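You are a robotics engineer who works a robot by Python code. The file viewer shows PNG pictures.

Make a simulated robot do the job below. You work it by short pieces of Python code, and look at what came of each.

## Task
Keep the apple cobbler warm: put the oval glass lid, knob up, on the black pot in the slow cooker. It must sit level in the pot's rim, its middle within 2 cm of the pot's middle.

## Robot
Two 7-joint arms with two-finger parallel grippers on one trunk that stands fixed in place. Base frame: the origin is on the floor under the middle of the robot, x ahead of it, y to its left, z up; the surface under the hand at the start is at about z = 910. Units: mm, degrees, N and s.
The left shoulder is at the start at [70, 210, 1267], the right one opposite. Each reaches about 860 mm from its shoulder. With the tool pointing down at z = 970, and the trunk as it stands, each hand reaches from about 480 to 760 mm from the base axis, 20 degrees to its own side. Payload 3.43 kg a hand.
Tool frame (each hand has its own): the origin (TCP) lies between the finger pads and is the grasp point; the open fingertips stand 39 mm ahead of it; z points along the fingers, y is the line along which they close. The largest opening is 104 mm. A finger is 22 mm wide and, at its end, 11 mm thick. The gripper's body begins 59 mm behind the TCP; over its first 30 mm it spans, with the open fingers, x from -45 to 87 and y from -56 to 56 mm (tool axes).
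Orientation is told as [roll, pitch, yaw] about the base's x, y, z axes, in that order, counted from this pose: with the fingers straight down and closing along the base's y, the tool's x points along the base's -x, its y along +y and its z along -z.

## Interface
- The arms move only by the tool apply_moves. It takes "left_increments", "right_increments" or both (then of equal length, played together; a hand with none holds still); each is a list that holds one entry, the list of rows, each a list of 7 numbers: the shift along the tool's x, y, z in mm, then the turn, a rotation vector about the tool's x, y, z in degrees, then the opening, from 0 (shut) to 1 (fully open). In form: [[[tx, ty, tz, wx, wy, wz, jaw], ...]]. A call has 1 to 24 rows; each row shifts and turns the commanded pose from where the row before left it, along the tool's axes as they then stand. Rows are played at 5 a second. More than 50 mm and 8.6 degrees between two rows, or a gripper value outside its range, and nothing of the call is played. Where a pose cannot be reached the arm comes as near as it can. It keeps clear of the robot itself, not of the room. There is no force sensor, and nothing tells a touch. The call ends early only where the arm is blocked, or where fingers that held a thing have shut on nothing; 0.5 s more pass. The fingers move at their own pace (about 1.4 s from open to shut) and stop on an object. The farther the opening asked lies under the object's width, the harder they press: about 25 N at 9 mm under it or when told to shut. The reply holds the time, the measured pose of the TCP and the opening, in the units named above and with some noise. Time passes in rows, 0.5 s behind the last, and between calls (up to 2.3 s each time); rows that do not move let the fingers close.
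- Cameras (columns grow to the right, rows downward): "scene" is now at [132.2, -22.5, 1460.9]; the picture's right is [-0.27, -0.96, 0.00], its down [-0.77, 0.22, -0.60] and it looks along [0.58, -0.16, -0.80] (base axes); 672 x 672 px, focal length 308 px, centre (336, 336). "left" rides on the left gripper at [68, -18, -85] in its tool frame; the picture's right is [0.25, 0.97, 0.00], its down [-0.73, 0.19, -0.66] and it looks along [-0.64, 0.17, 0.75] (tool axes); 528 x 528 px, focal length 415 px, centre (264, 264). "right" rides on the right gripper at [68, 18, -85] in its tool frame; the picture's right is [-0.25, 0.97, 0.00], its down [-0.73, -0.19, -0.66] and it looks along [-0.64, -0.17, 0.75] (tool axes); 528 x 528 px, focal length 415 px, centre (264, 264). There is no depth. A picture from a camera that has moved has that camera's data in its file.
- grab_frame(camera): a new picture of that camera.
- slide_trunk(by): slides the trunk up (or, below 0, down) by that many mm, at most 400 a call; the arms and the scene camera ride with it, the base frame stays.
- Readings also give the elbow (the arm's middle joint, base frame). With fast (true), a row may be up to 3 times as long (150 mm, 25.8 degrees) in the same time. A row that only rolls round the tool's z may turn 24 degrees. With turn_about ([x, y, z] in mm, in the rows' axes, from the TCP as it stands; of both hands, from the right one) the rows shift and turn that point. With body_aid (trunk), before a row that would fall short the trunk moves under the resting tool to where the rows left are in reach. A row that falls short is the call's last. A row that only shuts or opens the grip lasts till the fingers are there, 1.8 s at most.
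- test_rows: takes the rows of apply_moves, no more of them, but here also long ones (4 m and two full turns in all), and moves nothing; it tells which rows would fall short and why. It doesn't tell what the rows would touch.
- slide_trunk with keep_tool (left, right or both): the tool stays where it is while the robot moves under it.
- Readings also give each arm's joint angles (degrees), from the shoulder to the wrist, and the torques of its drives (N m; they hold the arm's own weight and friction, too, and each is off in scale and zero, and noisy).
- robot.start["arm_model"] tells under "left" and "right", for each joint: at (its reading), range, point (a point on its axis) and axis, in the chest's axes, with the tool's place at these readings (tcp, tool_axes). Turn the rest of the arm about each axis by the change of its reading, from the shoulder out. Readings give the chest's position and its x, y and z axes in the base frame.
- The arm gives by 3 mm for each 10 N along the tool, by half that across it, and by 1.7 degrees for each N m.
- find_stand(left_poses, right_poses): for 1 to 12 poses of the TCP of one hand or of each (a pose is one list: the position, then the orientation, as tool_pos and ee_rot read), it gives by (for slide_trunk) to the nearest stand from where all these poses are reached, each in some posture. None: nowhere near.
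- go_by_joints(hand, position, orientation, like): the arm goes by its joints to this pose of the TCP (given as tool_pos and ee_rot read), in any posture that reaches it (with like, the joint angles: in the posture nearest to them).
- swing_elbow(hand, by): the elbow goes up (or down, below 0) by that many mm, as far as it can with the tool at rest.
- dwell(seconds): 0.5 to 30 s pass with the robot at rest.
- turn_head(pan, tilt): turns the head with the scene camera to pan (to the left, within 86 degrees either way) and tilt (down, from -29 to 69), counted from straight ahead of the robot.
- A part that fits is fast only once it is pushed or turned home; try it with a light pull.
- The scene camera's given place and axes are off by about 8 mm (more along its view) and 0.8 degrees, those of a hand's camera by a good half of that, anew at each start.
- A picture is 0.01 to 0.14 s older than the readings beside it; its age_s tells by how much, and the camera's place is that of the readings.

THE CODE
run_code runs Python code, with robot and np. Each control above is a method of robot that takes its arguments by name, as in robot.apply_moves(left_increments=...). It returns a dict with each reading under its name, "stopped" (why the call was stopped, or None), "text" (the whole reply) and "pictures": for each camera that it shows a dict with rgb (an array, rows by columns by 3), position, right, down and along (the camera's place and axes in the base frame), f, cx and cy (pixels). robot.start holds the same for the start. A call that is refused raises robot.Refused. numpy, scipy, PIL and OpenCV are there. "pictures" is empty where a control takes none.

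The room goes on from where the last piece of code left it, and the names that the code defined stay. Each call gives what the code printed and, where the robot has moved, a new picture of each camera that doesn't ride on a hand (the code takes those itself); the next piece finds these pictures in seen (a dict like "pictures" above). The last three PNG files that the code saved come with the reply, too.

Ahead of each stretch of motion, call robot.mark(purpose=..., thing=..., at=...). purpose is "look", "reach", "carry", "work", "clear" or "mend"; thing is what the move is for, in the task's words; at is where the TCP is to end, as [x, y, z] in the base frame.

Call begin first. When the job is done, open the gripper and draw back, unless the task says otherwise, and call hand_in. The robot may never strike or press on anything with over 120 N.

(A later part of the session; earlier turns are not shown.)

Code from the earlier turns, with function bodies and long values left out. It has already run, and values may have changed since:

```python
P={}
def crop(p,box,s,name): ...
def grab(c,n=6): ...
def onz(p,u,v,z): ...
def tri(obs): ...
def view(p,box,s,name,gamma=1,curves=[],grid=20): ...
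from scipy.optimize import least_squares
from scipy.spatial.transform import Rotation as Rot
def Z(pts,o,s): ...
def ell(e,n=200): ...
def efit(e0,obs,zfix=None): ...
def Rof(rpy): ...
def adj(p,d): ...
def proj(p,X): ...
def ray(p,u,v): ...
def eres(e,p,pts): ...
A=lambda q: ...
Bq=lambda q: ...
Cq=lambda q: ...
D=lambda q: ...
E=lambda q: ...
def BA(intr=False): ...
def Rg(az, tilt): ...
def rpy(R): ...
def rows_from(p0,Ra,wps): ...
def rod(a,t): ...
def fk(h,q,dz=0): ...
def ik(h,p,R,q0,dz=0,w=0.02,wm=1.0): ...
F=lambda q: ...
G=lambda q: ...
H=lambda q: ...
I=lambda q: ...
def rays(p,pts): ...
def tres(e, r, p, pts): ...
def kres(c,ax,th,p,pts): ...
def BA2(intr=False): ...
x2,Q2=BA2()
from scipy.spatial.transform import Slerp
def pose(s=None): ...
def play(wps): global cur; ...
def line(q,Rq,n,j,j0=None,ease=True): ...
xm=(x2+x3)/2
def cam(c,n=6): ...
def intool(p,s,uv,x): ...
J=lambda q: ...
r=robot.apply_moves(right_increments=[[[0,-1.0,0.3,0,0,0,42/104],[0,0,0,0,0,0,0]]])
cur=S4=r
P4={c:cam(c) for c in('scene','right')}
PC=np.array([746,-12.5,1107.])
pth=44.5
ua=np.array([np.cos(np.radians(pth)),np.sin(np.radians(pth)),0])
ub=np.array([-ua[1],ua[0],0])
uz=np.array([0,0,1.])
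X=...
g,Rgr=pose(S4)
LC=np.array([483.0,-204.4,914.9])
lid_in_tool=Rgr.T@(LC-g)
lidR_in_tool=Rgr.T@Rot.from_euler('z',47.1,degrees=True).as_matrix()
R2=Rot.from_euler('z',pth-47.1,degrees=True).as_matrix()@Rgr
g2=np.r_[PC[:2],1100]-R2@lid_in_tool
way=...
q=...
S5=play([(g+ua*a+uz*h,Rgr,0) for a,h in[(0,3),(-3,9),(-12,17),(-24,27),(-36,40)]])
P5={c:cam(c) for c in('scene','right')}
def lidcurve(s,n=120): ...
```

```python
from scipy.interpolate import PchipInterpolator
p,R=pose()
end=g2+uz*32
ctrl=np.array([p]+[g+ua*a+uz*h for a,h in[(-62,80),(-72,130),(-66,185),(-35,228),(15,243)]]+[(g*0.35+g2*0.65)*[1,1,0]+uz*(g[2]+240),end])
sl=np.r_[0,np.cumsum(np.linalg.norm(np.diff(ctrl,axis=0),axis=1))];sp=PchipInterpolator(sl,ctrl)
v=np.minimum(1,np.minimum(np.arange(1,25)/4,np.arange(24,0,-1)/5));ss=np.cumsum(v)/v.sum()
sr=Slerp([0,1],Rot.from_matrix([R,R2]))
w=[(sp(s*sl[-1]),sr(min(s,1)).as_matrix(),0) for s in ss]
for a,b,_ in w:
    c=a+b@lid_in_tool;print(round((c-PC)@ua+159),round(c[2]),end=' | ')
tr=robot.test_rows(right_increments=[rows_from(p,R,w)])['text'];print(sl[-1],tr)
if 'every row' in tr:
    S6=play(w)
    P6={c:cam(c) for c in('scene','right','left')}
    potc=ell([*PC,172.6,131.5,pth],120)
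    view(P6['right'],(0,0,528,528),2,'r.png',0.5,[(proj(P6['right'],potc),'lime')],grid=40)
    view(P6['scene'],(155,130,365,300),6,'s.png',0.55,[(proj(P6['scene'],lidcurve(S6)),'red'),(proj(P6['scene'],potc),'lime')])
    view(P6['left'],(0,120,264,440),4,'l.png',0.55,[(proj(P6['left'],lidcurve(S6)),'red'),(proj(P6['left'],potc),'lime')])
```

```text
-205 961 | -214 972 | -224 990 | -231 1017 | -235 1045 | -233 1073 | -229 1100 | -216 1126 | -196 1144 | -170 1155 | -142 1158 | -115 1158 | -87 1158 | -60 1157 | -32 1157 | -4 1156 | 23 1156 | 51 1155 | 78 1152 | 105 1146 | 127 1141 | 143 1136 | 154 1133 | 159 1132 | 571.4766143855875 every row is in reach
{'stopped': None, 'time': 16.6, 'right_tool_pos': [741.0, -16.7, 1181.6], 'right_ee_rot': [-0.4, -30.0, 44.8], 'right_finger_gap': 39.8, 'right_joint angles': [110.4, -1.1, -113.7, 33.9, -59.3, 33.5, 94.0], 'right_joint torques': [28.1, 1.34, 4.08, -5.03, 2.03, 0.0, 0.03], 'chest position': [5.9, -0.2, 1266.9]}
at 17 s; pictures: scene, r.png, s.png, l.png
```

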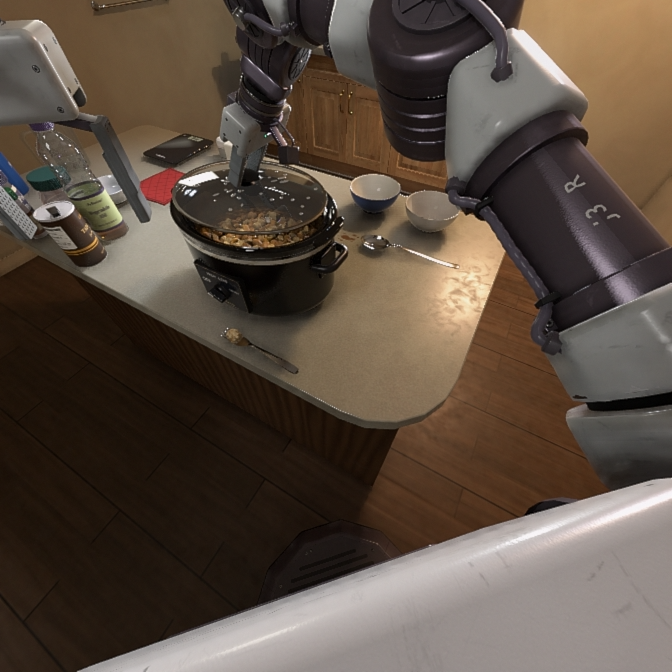

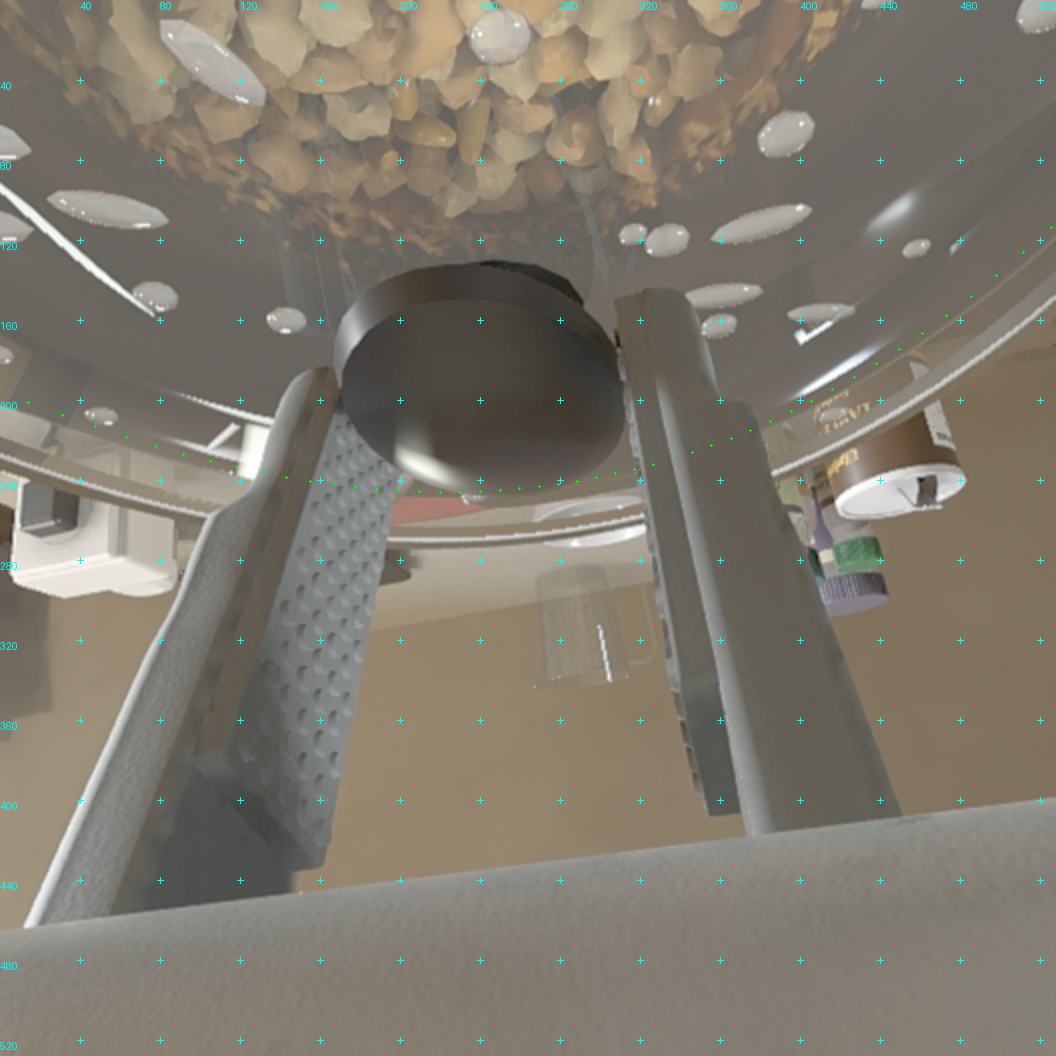

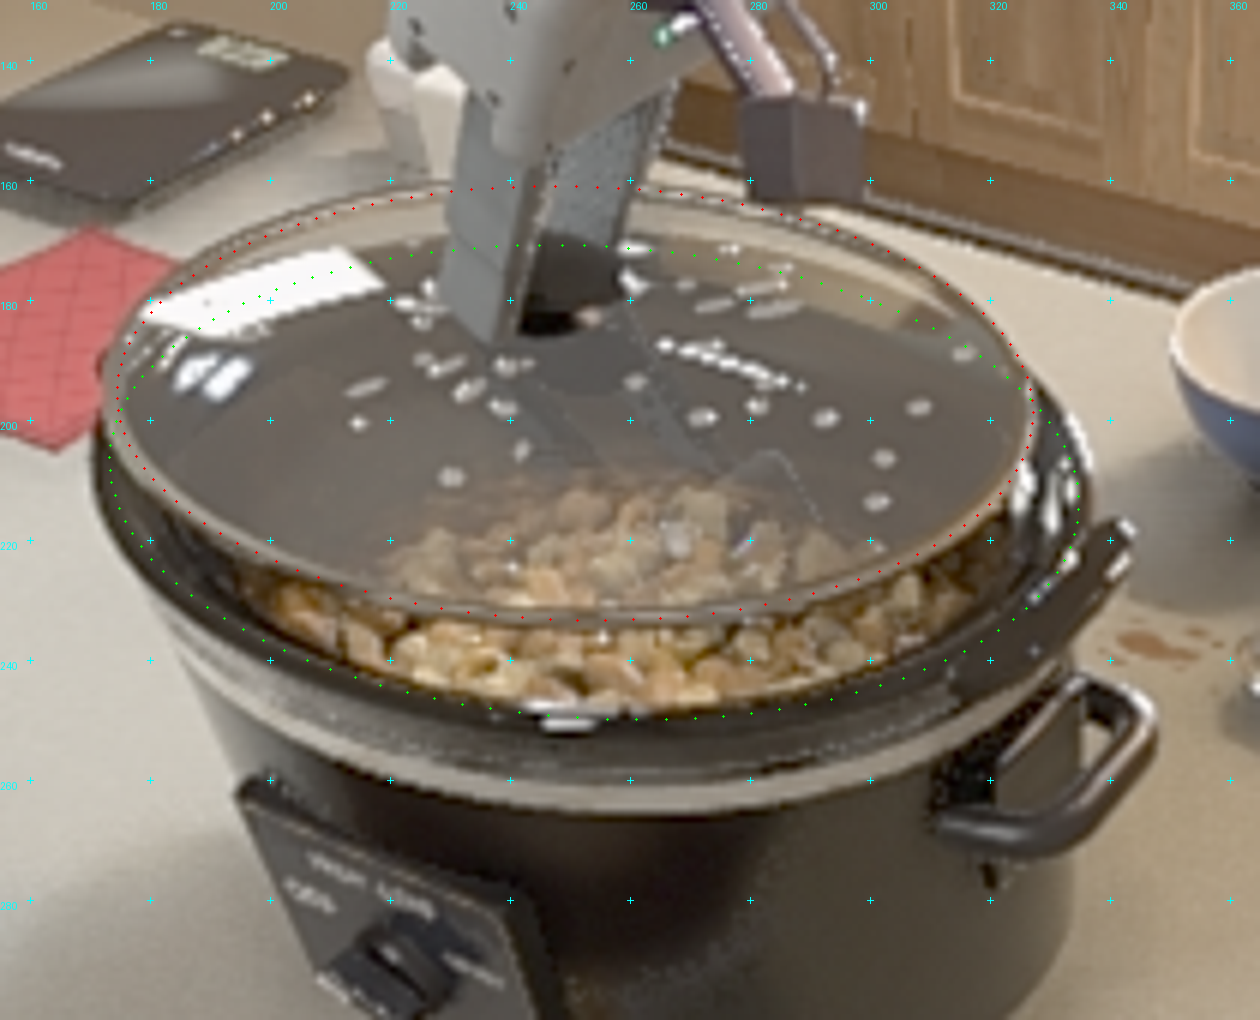

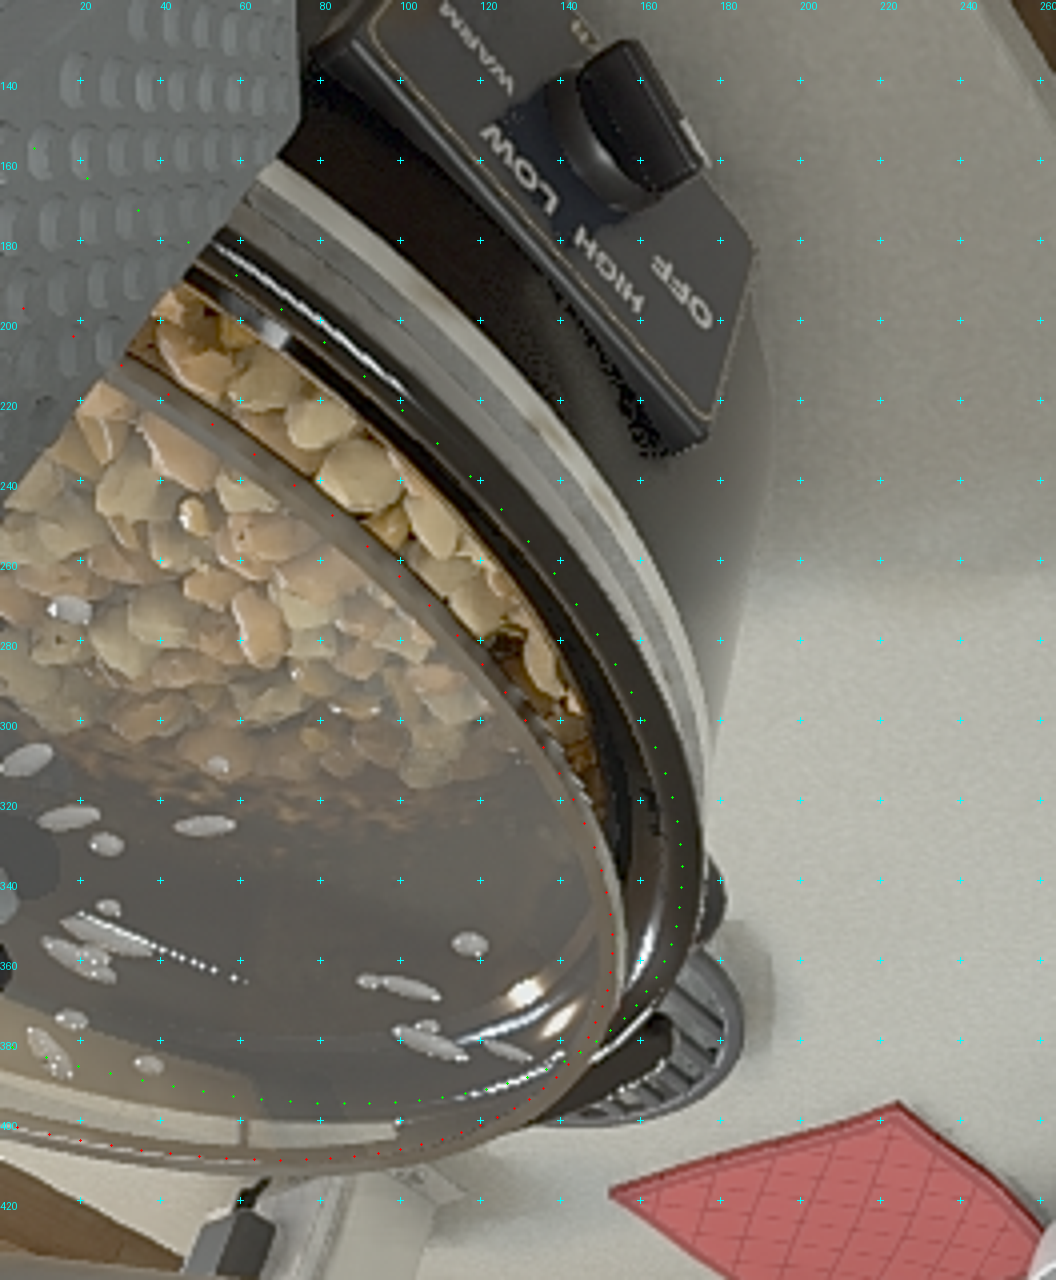

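```python
Qm={c:adj(P[c],xm[8*i:8*i+8]) for i,c in enumerate(['scene','left','right'])}
led={'left':D([(0,1143),(100,1170),(230,1193),(400,1197),(608,990)]),'scene':Cq([(280,200),(350,172),(440,153),(760,150),(850,180),(930,225),(985,280)]),'right':Z([(742,940),(760,1005),(800,1055),(748,870)],(200,0),3)}
s=least_squares(lambda v:np.concatenate([tres(np.r_[PC[:2],v,pth],0,Qm[c],pts) for c,pts in led.items()]),[1095,155,118],diff_step=1e-4);print(s.x,s.fun)
lp={'scene':Z([(103,400),(125,320),(185,257),(290,208),(410,185),(700,190),(880,245),(980,312),(1040,410),(1010,482),(930,552),(800,605),(620,626),(450,616),(300,580),(190,528),(125,465)],(155,130),6),
'left':Z([(125,355),(250,440),(380,545),(500,670),(580,785),(620,900),(622,1000),(585,1075),(500,1137),(400,1164),(280,1173),(140,1163),(0,1139)],(0,120),4)}
s=least_squares(lambda v:np.concatenate([tres(v,2.5,P6[c],pts) for c,pts in lp.items()]),[746,-12,1132,157,123,44.5],diff_step=1e-4);print(s.x,s.fun)
t,R=pose();print(t+R@lid_in_tool,Rot.from_matrix(R@lidR_in_tool).as_euler('xyz',degrees=True))
```

```text
[1098.6  153.5  118.1] [ 0.1 -0.4 -0.7 -0.1 -3.3 -0.3 -0.4 -0.6  2.2  1.9  1.3  0.3 -0.2 -0.4
  0.6  3.1]
[ 743.9  -10.6 1134.9  156.5  122.1   44.5] [-0.3 -0.4  0.5  0.8  0.1  0.  -0.3 -0.7  0.8 -0.4 -0.2  0.5  0.2  0.3
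  0.4  0.7  0.4 -0.2 -0.4 -0.2 -0.1  0.4 -0.4  0.1  0.2  0.1 -0.5 -0.5
 -0.1  0.8]
[ 746.3  -12.7 1132.4] [-0.2  0.2 44.4]
at 17 s; pictures: none, as the robot has not moved
```

```python
t,R=pose();tg=t+[0.8,-0.7,-31]
robot.mark(purpose='carry',thing='oval glass lid',at=[float(v) for v in tg])
S7=play([(t+(tg-t)*s,R,0) for s in(.15,.36,.56,.72,.84,.93,1)])
P7={c:cam(c) for c in('scene','right','left')}
view(P7['right'],(0,0,528,528),2,'r.png',0.5,grid=40)
view(P7['scene'],(155,130,365,300),6,'s.png',0.55)
view(P7['left'],(0,120,264,440),4,'l.png',0.55)
```

```text
{'stopped': None, 'time': 18.3, 'right_tool_pos': [742.2, -18.8, 1151.7], 'right_ee_rot': [0.0, -30.1, 44.6], 'right_finger_gap': 39.8, 'right_joint angles': [107.5, 1.5, -110.3, 38.2, -58.2, 27.8, 94.2], 'right_joint torques': [26.73, 1.29, 4.69, -3.88, 1.65, 0.02, -0.1], 'chest position': [6.0, 0.1, 1267.0]}
at 18 s; pictures: scene, r.png, s.png, l.png
```

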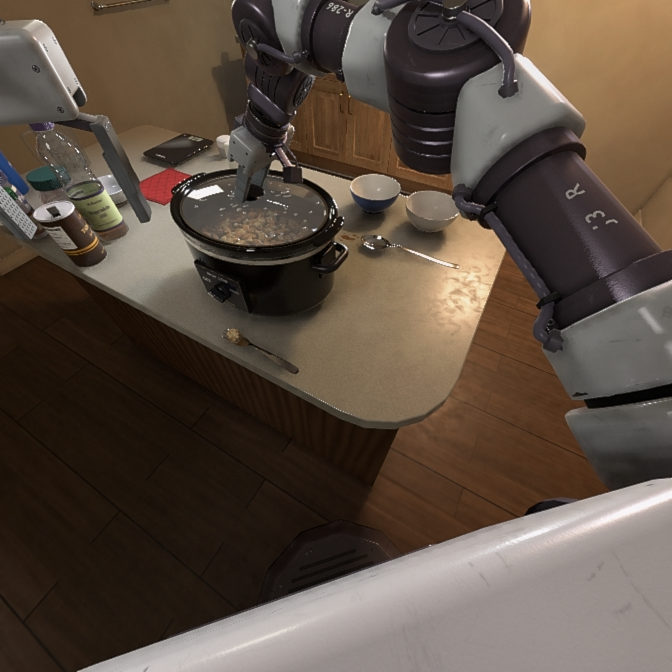

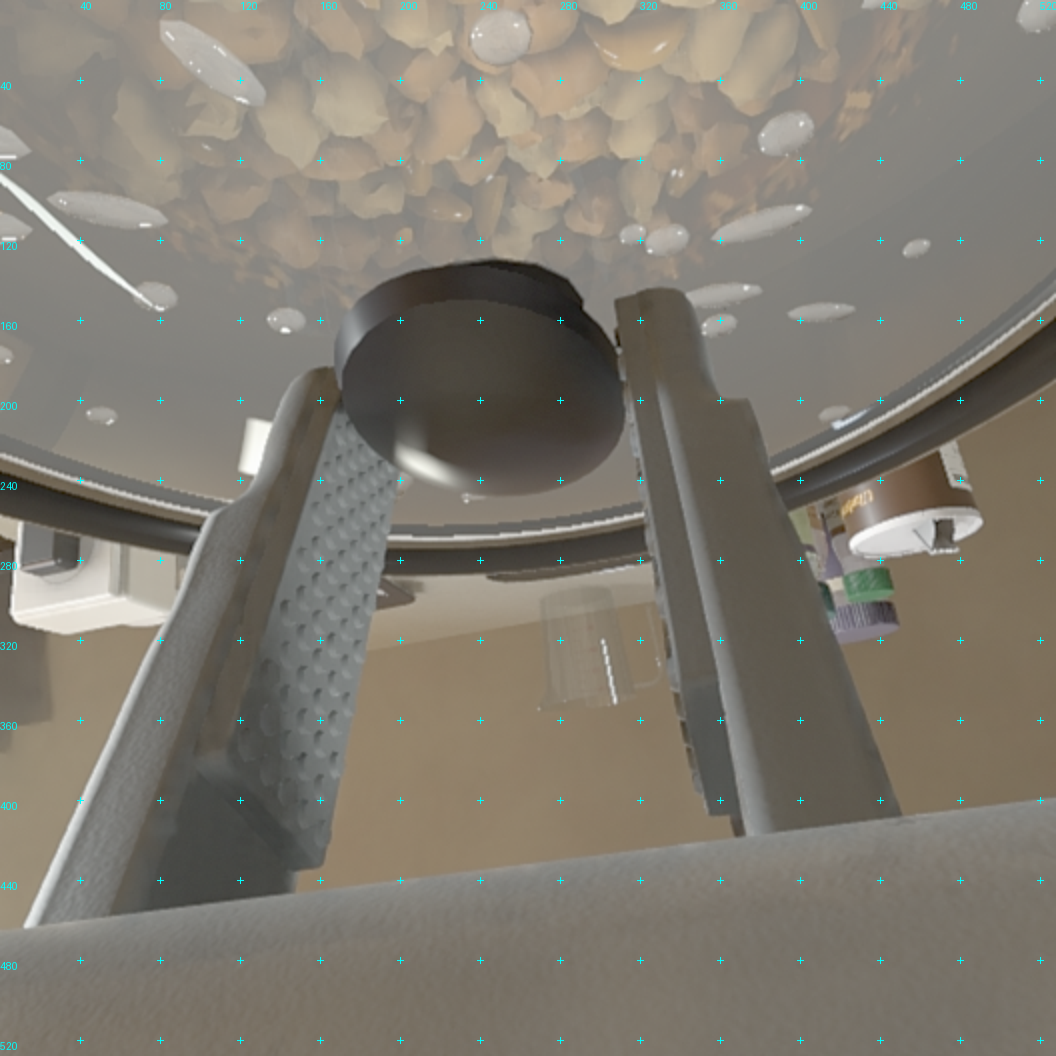

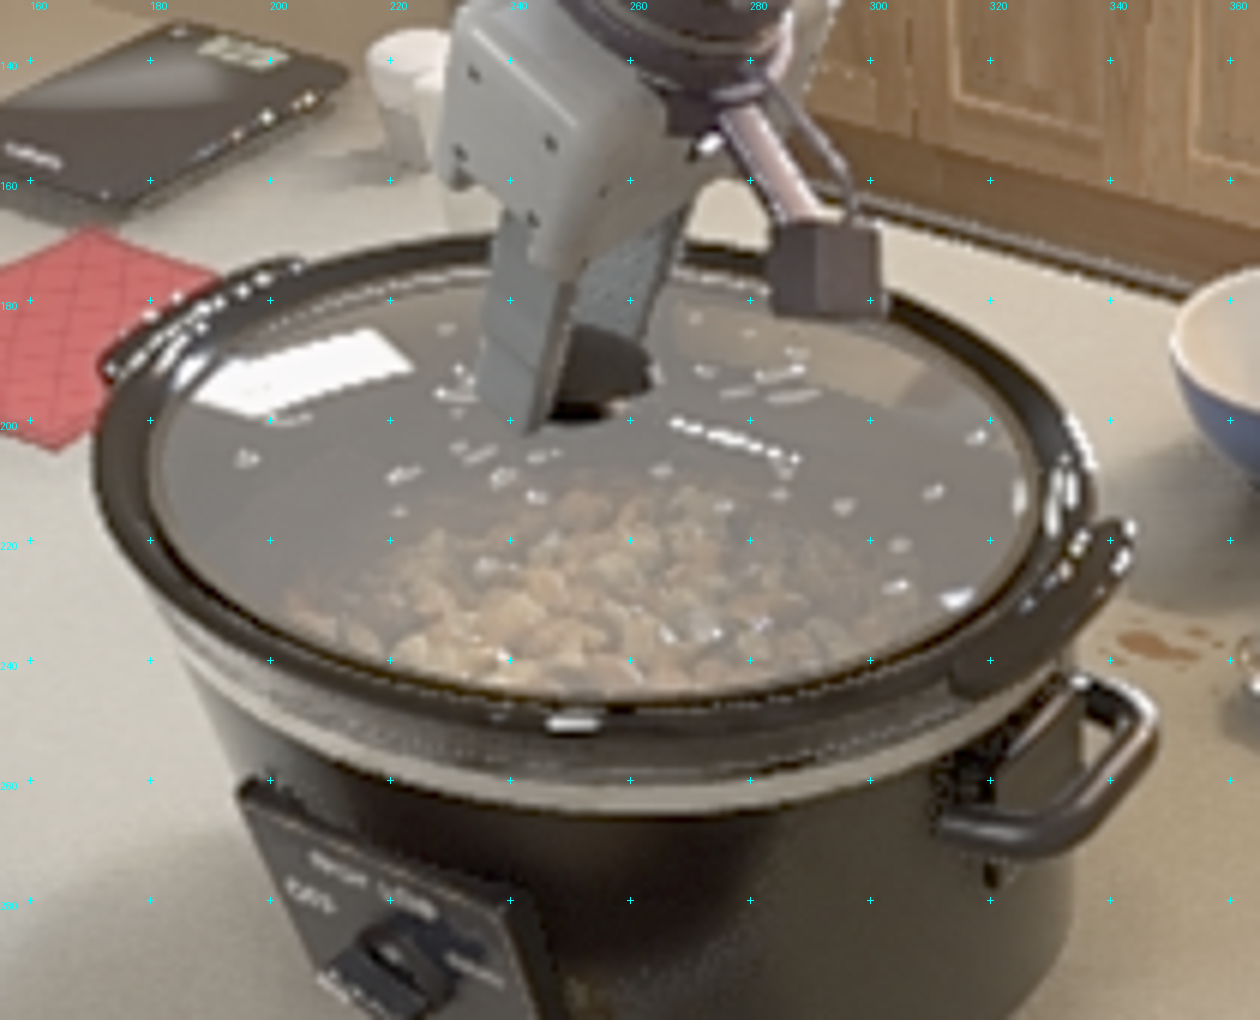

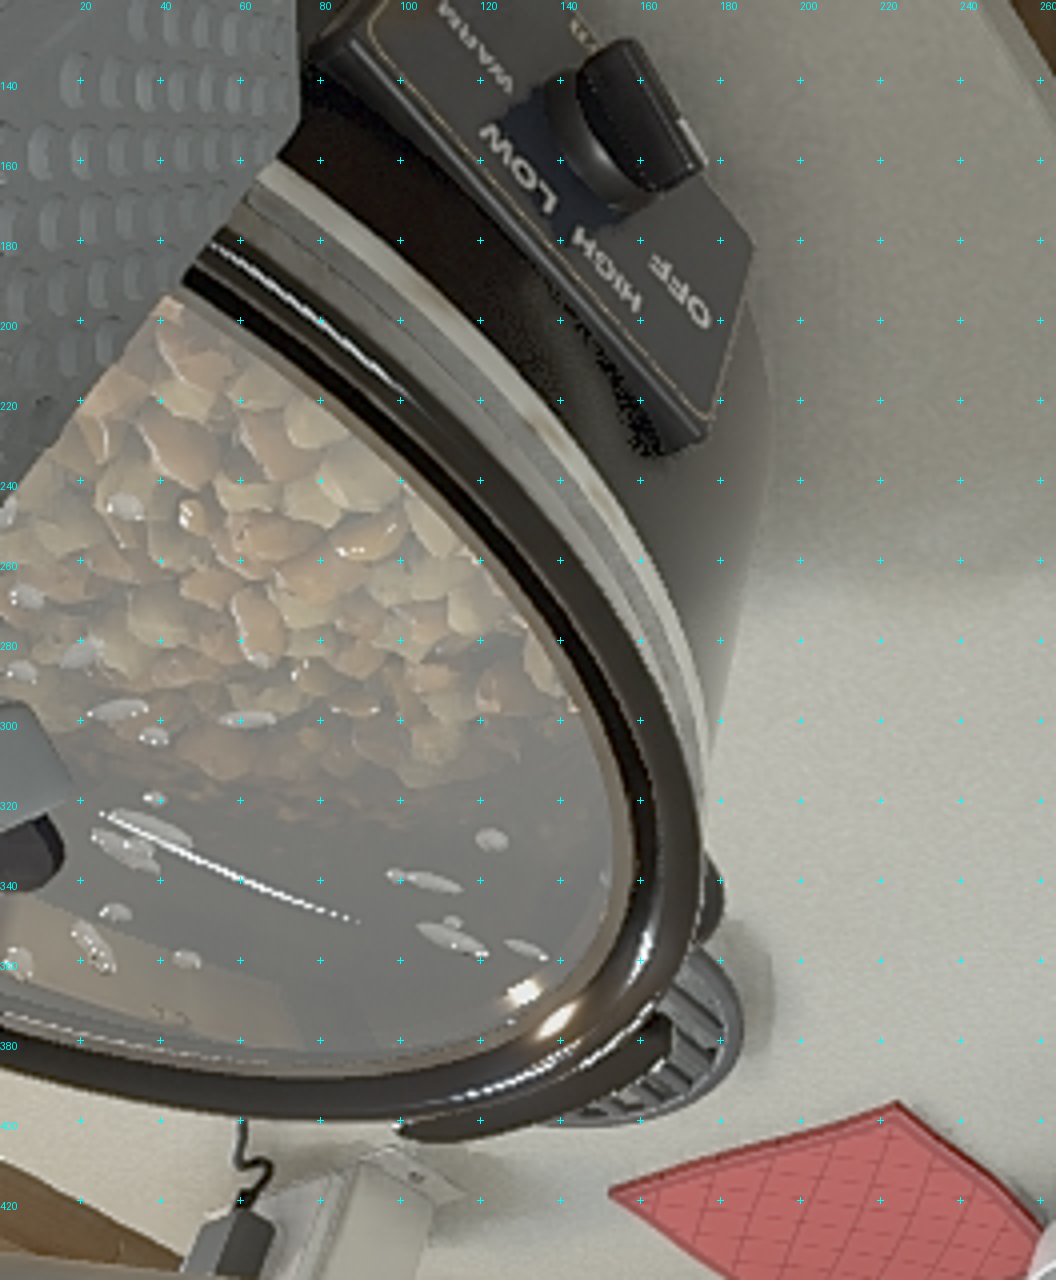

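```python
t,R=pose()
robot.mark(purpose='carry',thing='oval glass lid',at=[float(v) for v in t-3*uz])
S8=play([(t-uz*h,R,0) for h in(1.7,3)])
P8={c:cam(c) for c in('right','left')}
view(P8['right'],(0,0,528,528),2,'r.png',0.5,grid=40)
view(P8['left'],(0,120,264,440),4,'l.png',0.55)
```

```text
{'stopped': None, 'time': 19.0, 'right_tool_pos': [739.9, -18.7, 1150.3], 'right_ee_rot': [0.0, -30.2, 44.6], 'right_finger_gap': 39.8, 'right_joint angles': [107.4, 2.0, -109.9, 39.0, -58.2, 27.2, 94.3], 'right_joint torques': [22.12, 1.04, 3.81, -1.98, 0.46, 0.01, 0.01], 'chest position': [6.1, -0.1, 1266.2]}
at 19 s; pictures: scene, r.png, l.png
```

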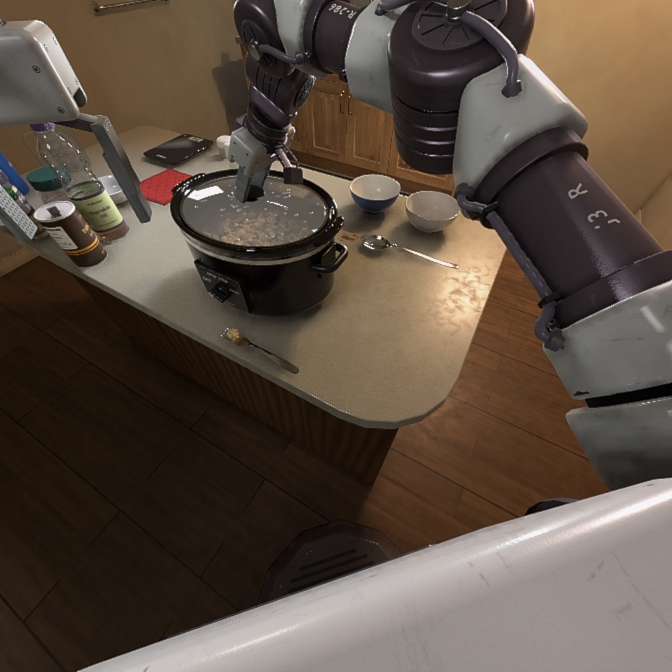

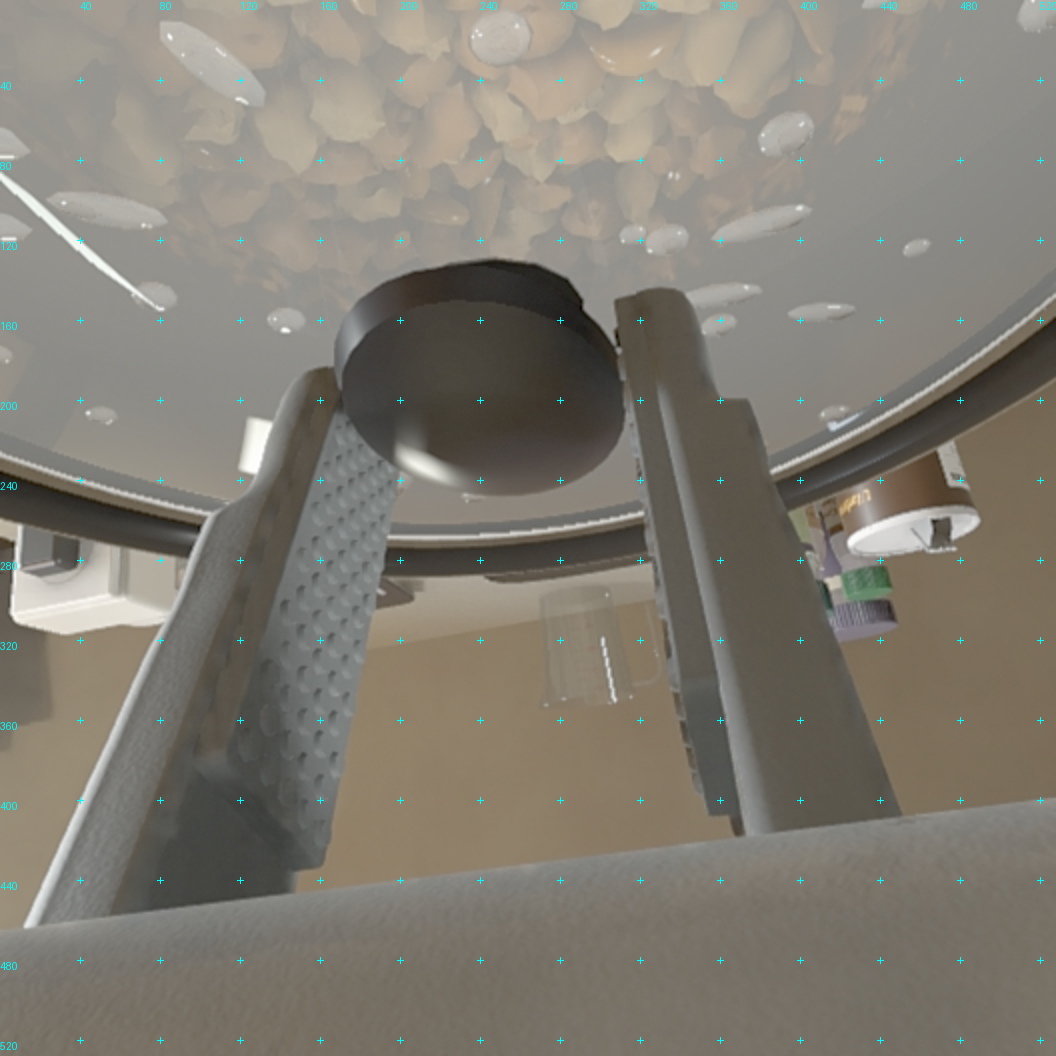

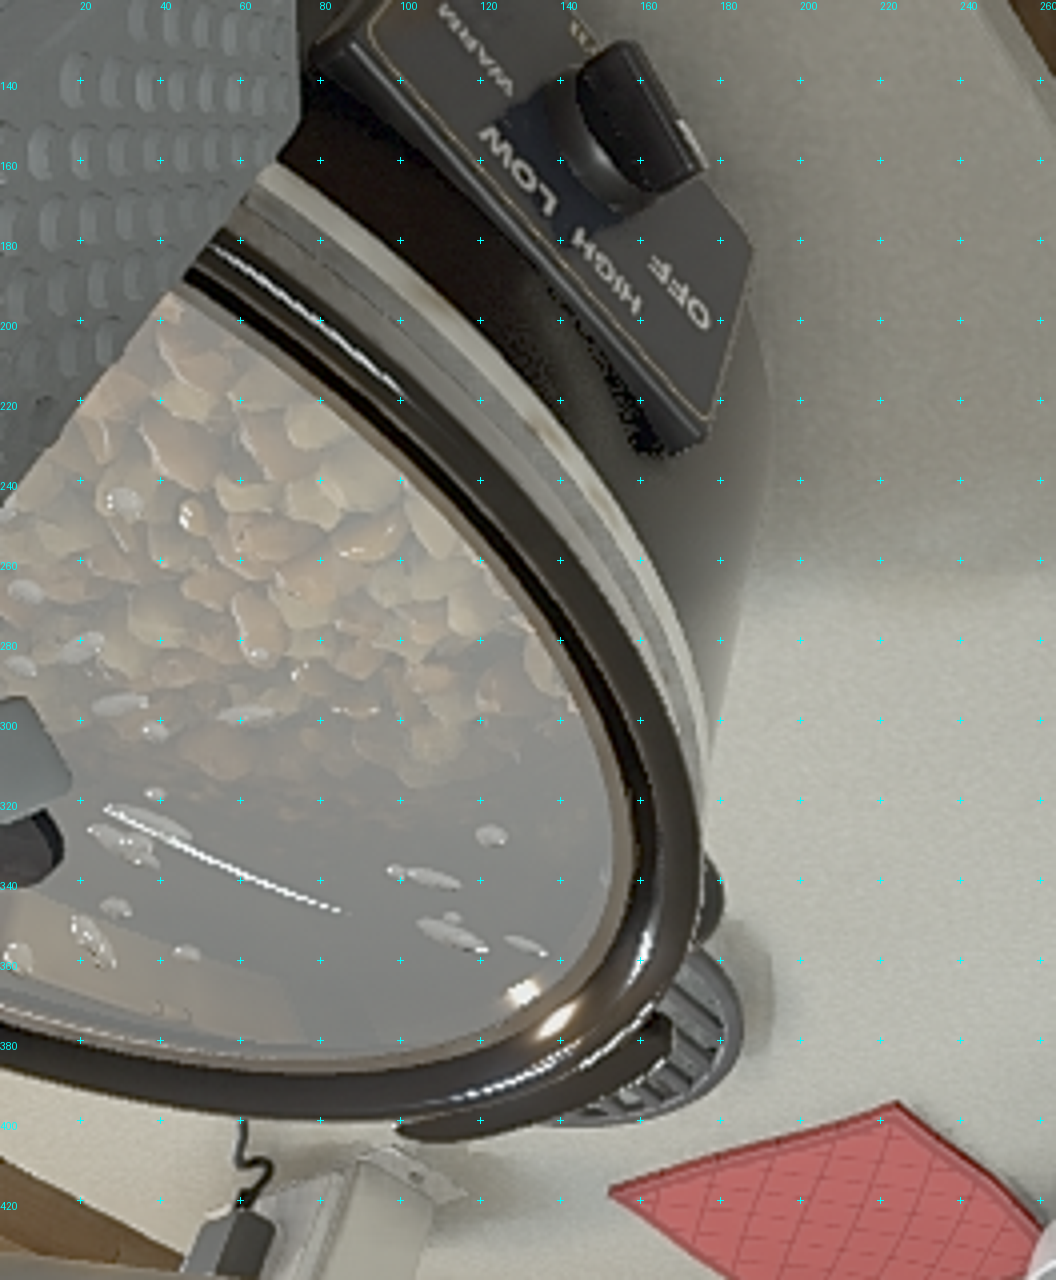

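```python
t,R=pose();e=t-170*R[:,2]
rows=[[0,0,0,0,0,0,47/104]]+[[0,0,-d,0,0,0,j/104] for d,j in[(5,48),(12,54),(22,66),(32,82),(36,98),(32,104),(21,104),(10,104)]]
tr=robot.test_rows(right_increments=[rows])['text'];print(tr)
if 'every row' in tr:
    robot.mark(purpose='clear',thing='oval glass lid',at=[float(v) for v in e])
    cur=S9=robot.apply_moves(right_increments=[rows]);print(S9['text'])
    P9={c:cam(c) for c in('scene','right','left')}
    view(P9['right'],(0,0,528,528),2,'r.png',0.5,grid=40)
    view(P9['scene'],(155,155,365,325),6,'s.png',0.55)
    view(P9['left'],(0,120,264,440),4,'l.png',0.55)
```

```text
every row is in reach
time: 22.2
left_tool_pos: [496.0, 157.8, 1287.2]
left_ee_rot: [0.1, 0.1, 0.1]
left_finger_gap: 103.9
left_joint angles: [142.2, 18.6, -120.1, 88.0, -84.4, 48.5, 148.3]
left_joint torques: [20.37, -1.12, 3.37, -7.26, -0.04, 0.07, 0.18]
left_elbow: [290.9, 299.4, 1528.5]
right_tool_pos: [680.8, -74.0, 1295.2]
right_ee_rot: [-0.3, -30.1, 44.6]
right_finger_gap: 104.0
right_joint angles: [122.6, 12.5, -102.7, 51.6, -73.2, 29.5, 93.3]
right_joint torques: [21.33, -0.06, 4.92, -2.82, 1.15, -0.18, 0.07]
right_elbow: [372.7, -258.6, 1453.8]
right joints allow a turn about the tool's z of: [90.0, -300.0]
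trunk travel left (down, up): [-761.0, 179.0]
chest position: [5.7, -0.3, 1266.1]
chest axes: [[1.0, 0.0, -0.0045], [0.0, 1.0, -0.0003], [0.0045, 0.0003, 1.0]]
head pan, tilt: [-15.6, 53.0]
at 22 s; pictures: scene, r.png, s.png, l.png
```

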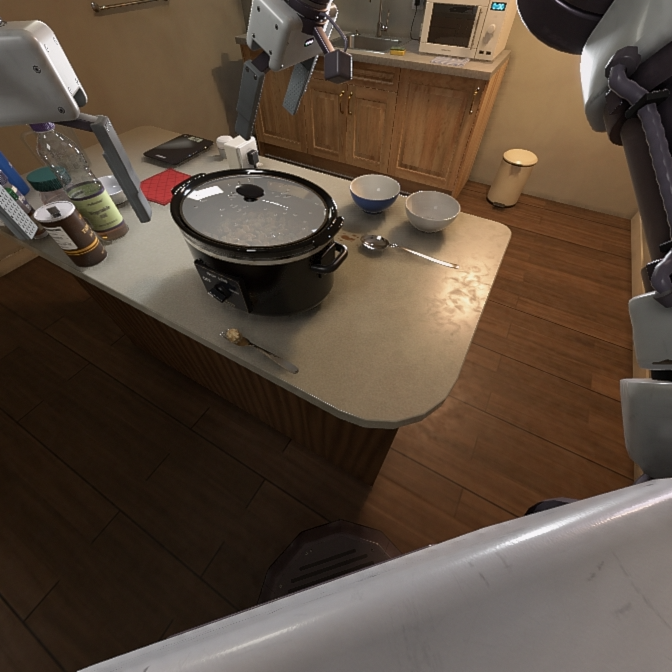

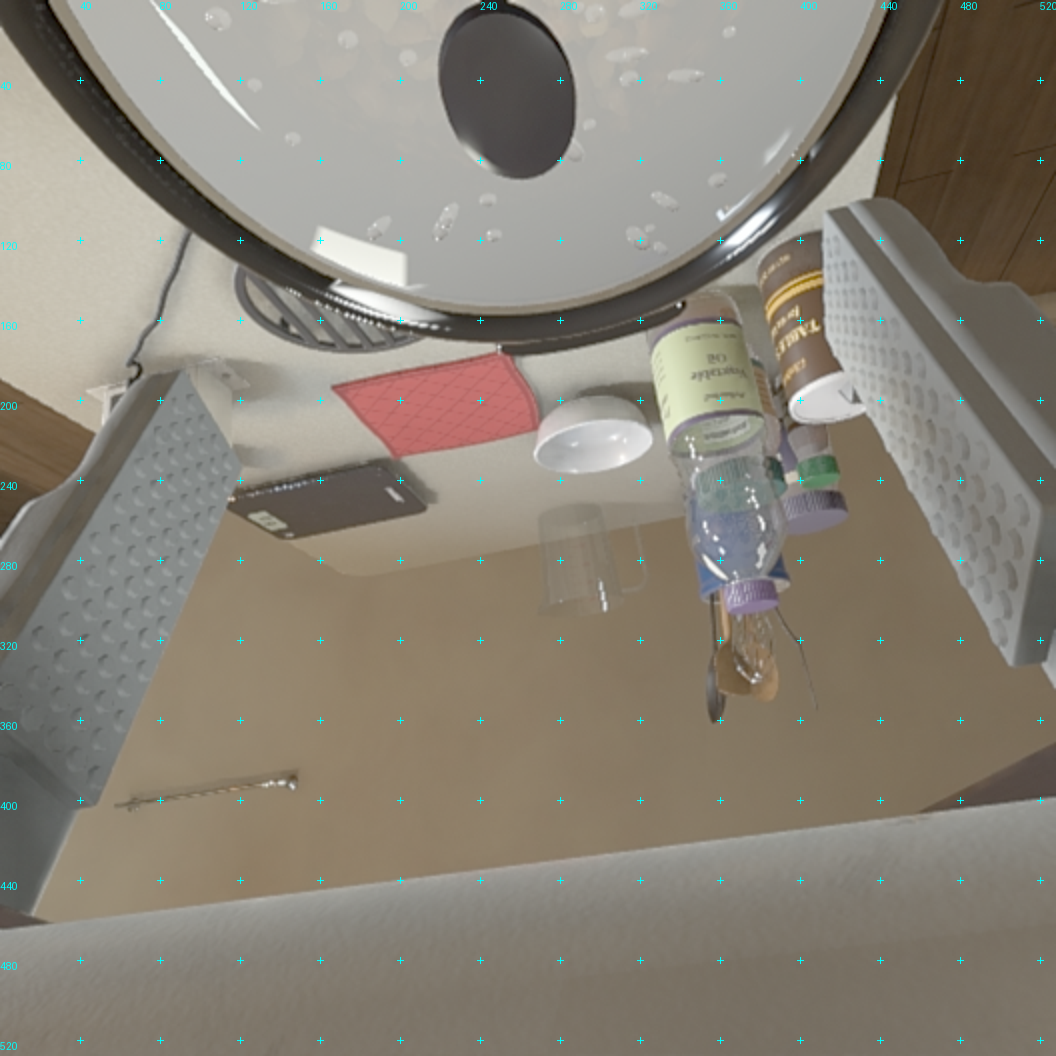

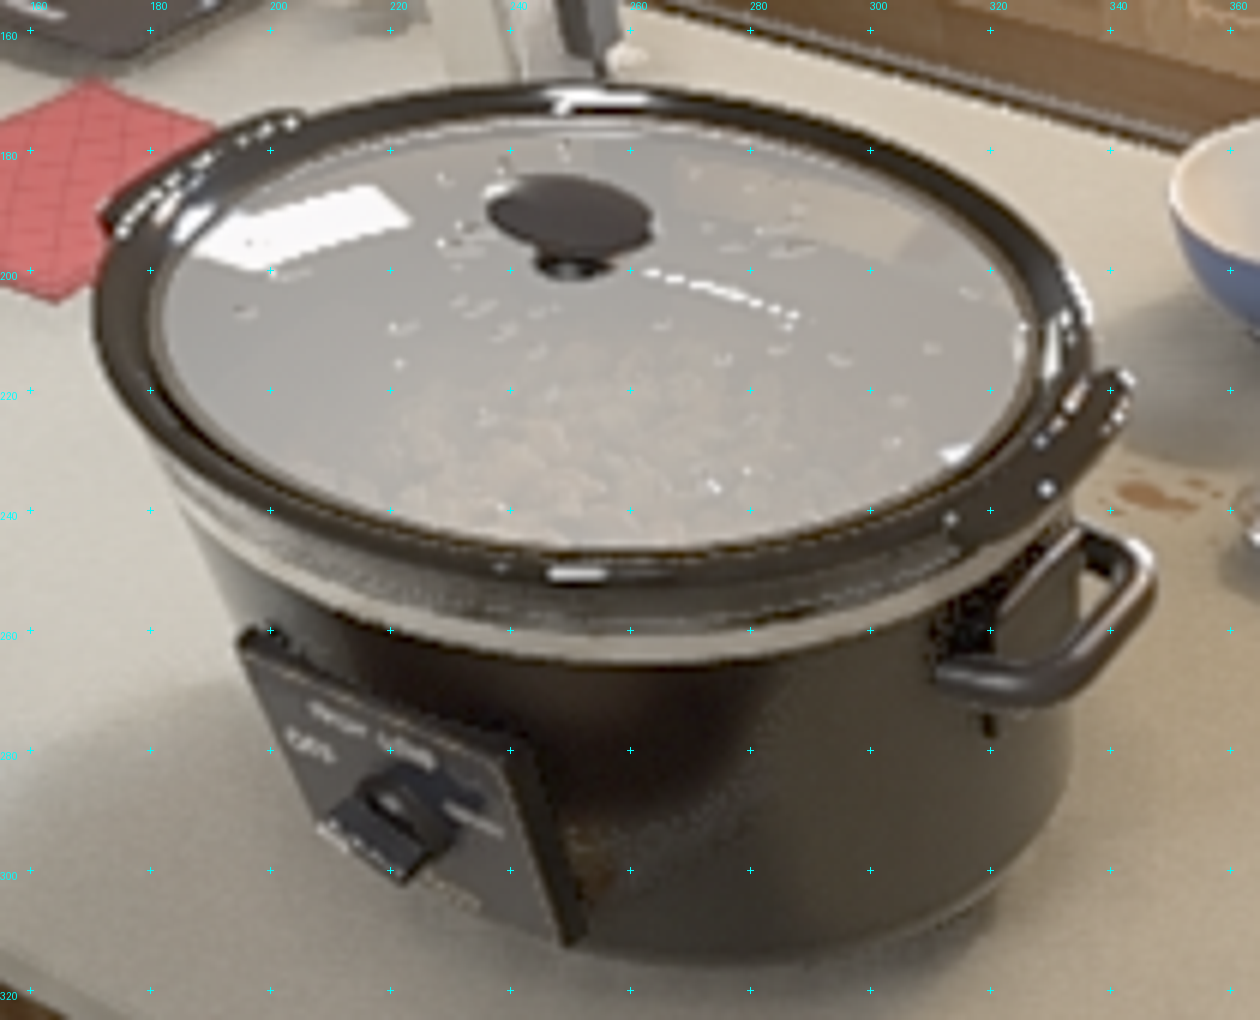

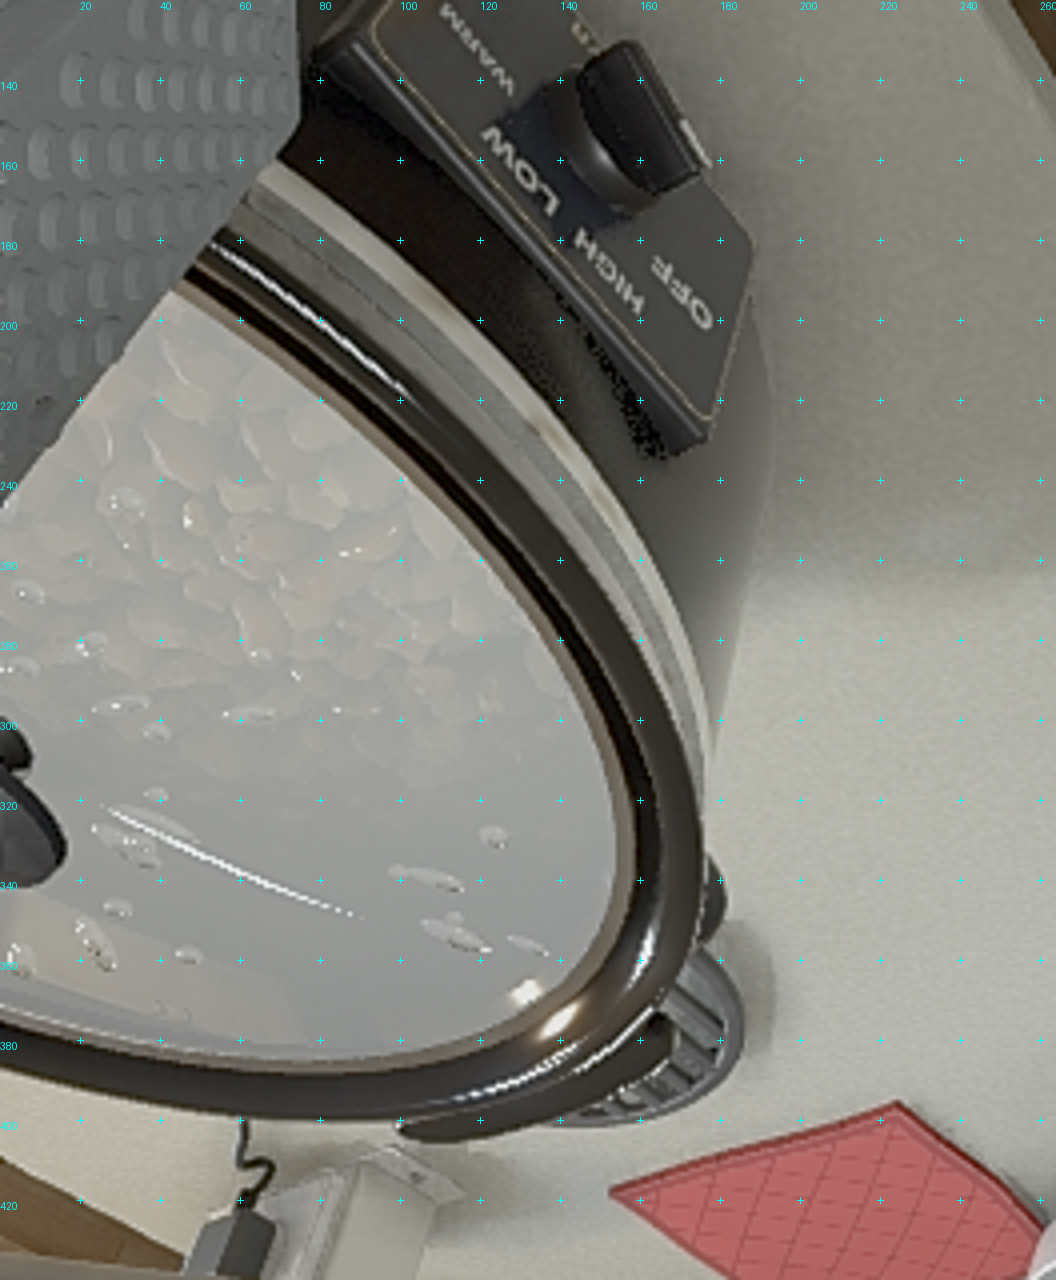

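```python
X,e=tri([(P9['scene'],*Cq((570,215))),(P9['right'],253.8,46.5)]);print(X,e,'off middle',np.linalg.norm(X[:2]-PC[:2]))
t,R=pose(S8);print('lid at release',t+R@lid_in_tool,Rot.from_matrix(R@lidR_in_tool).as_euler('xyz',degrees=True))
```

```text
[ 747.6  -13.9 1133.7] [array([0.7, 0.5]), array([1.3, 2.5])] off middle 2.1544381903174816
lid at release [ 745.1  -14.3 1101.1] [ 0.2  0.  44.4]
at 22 s; pictures: none, as the robot has not moved
```

Request:
hand_in()

```text
Handed in.
```

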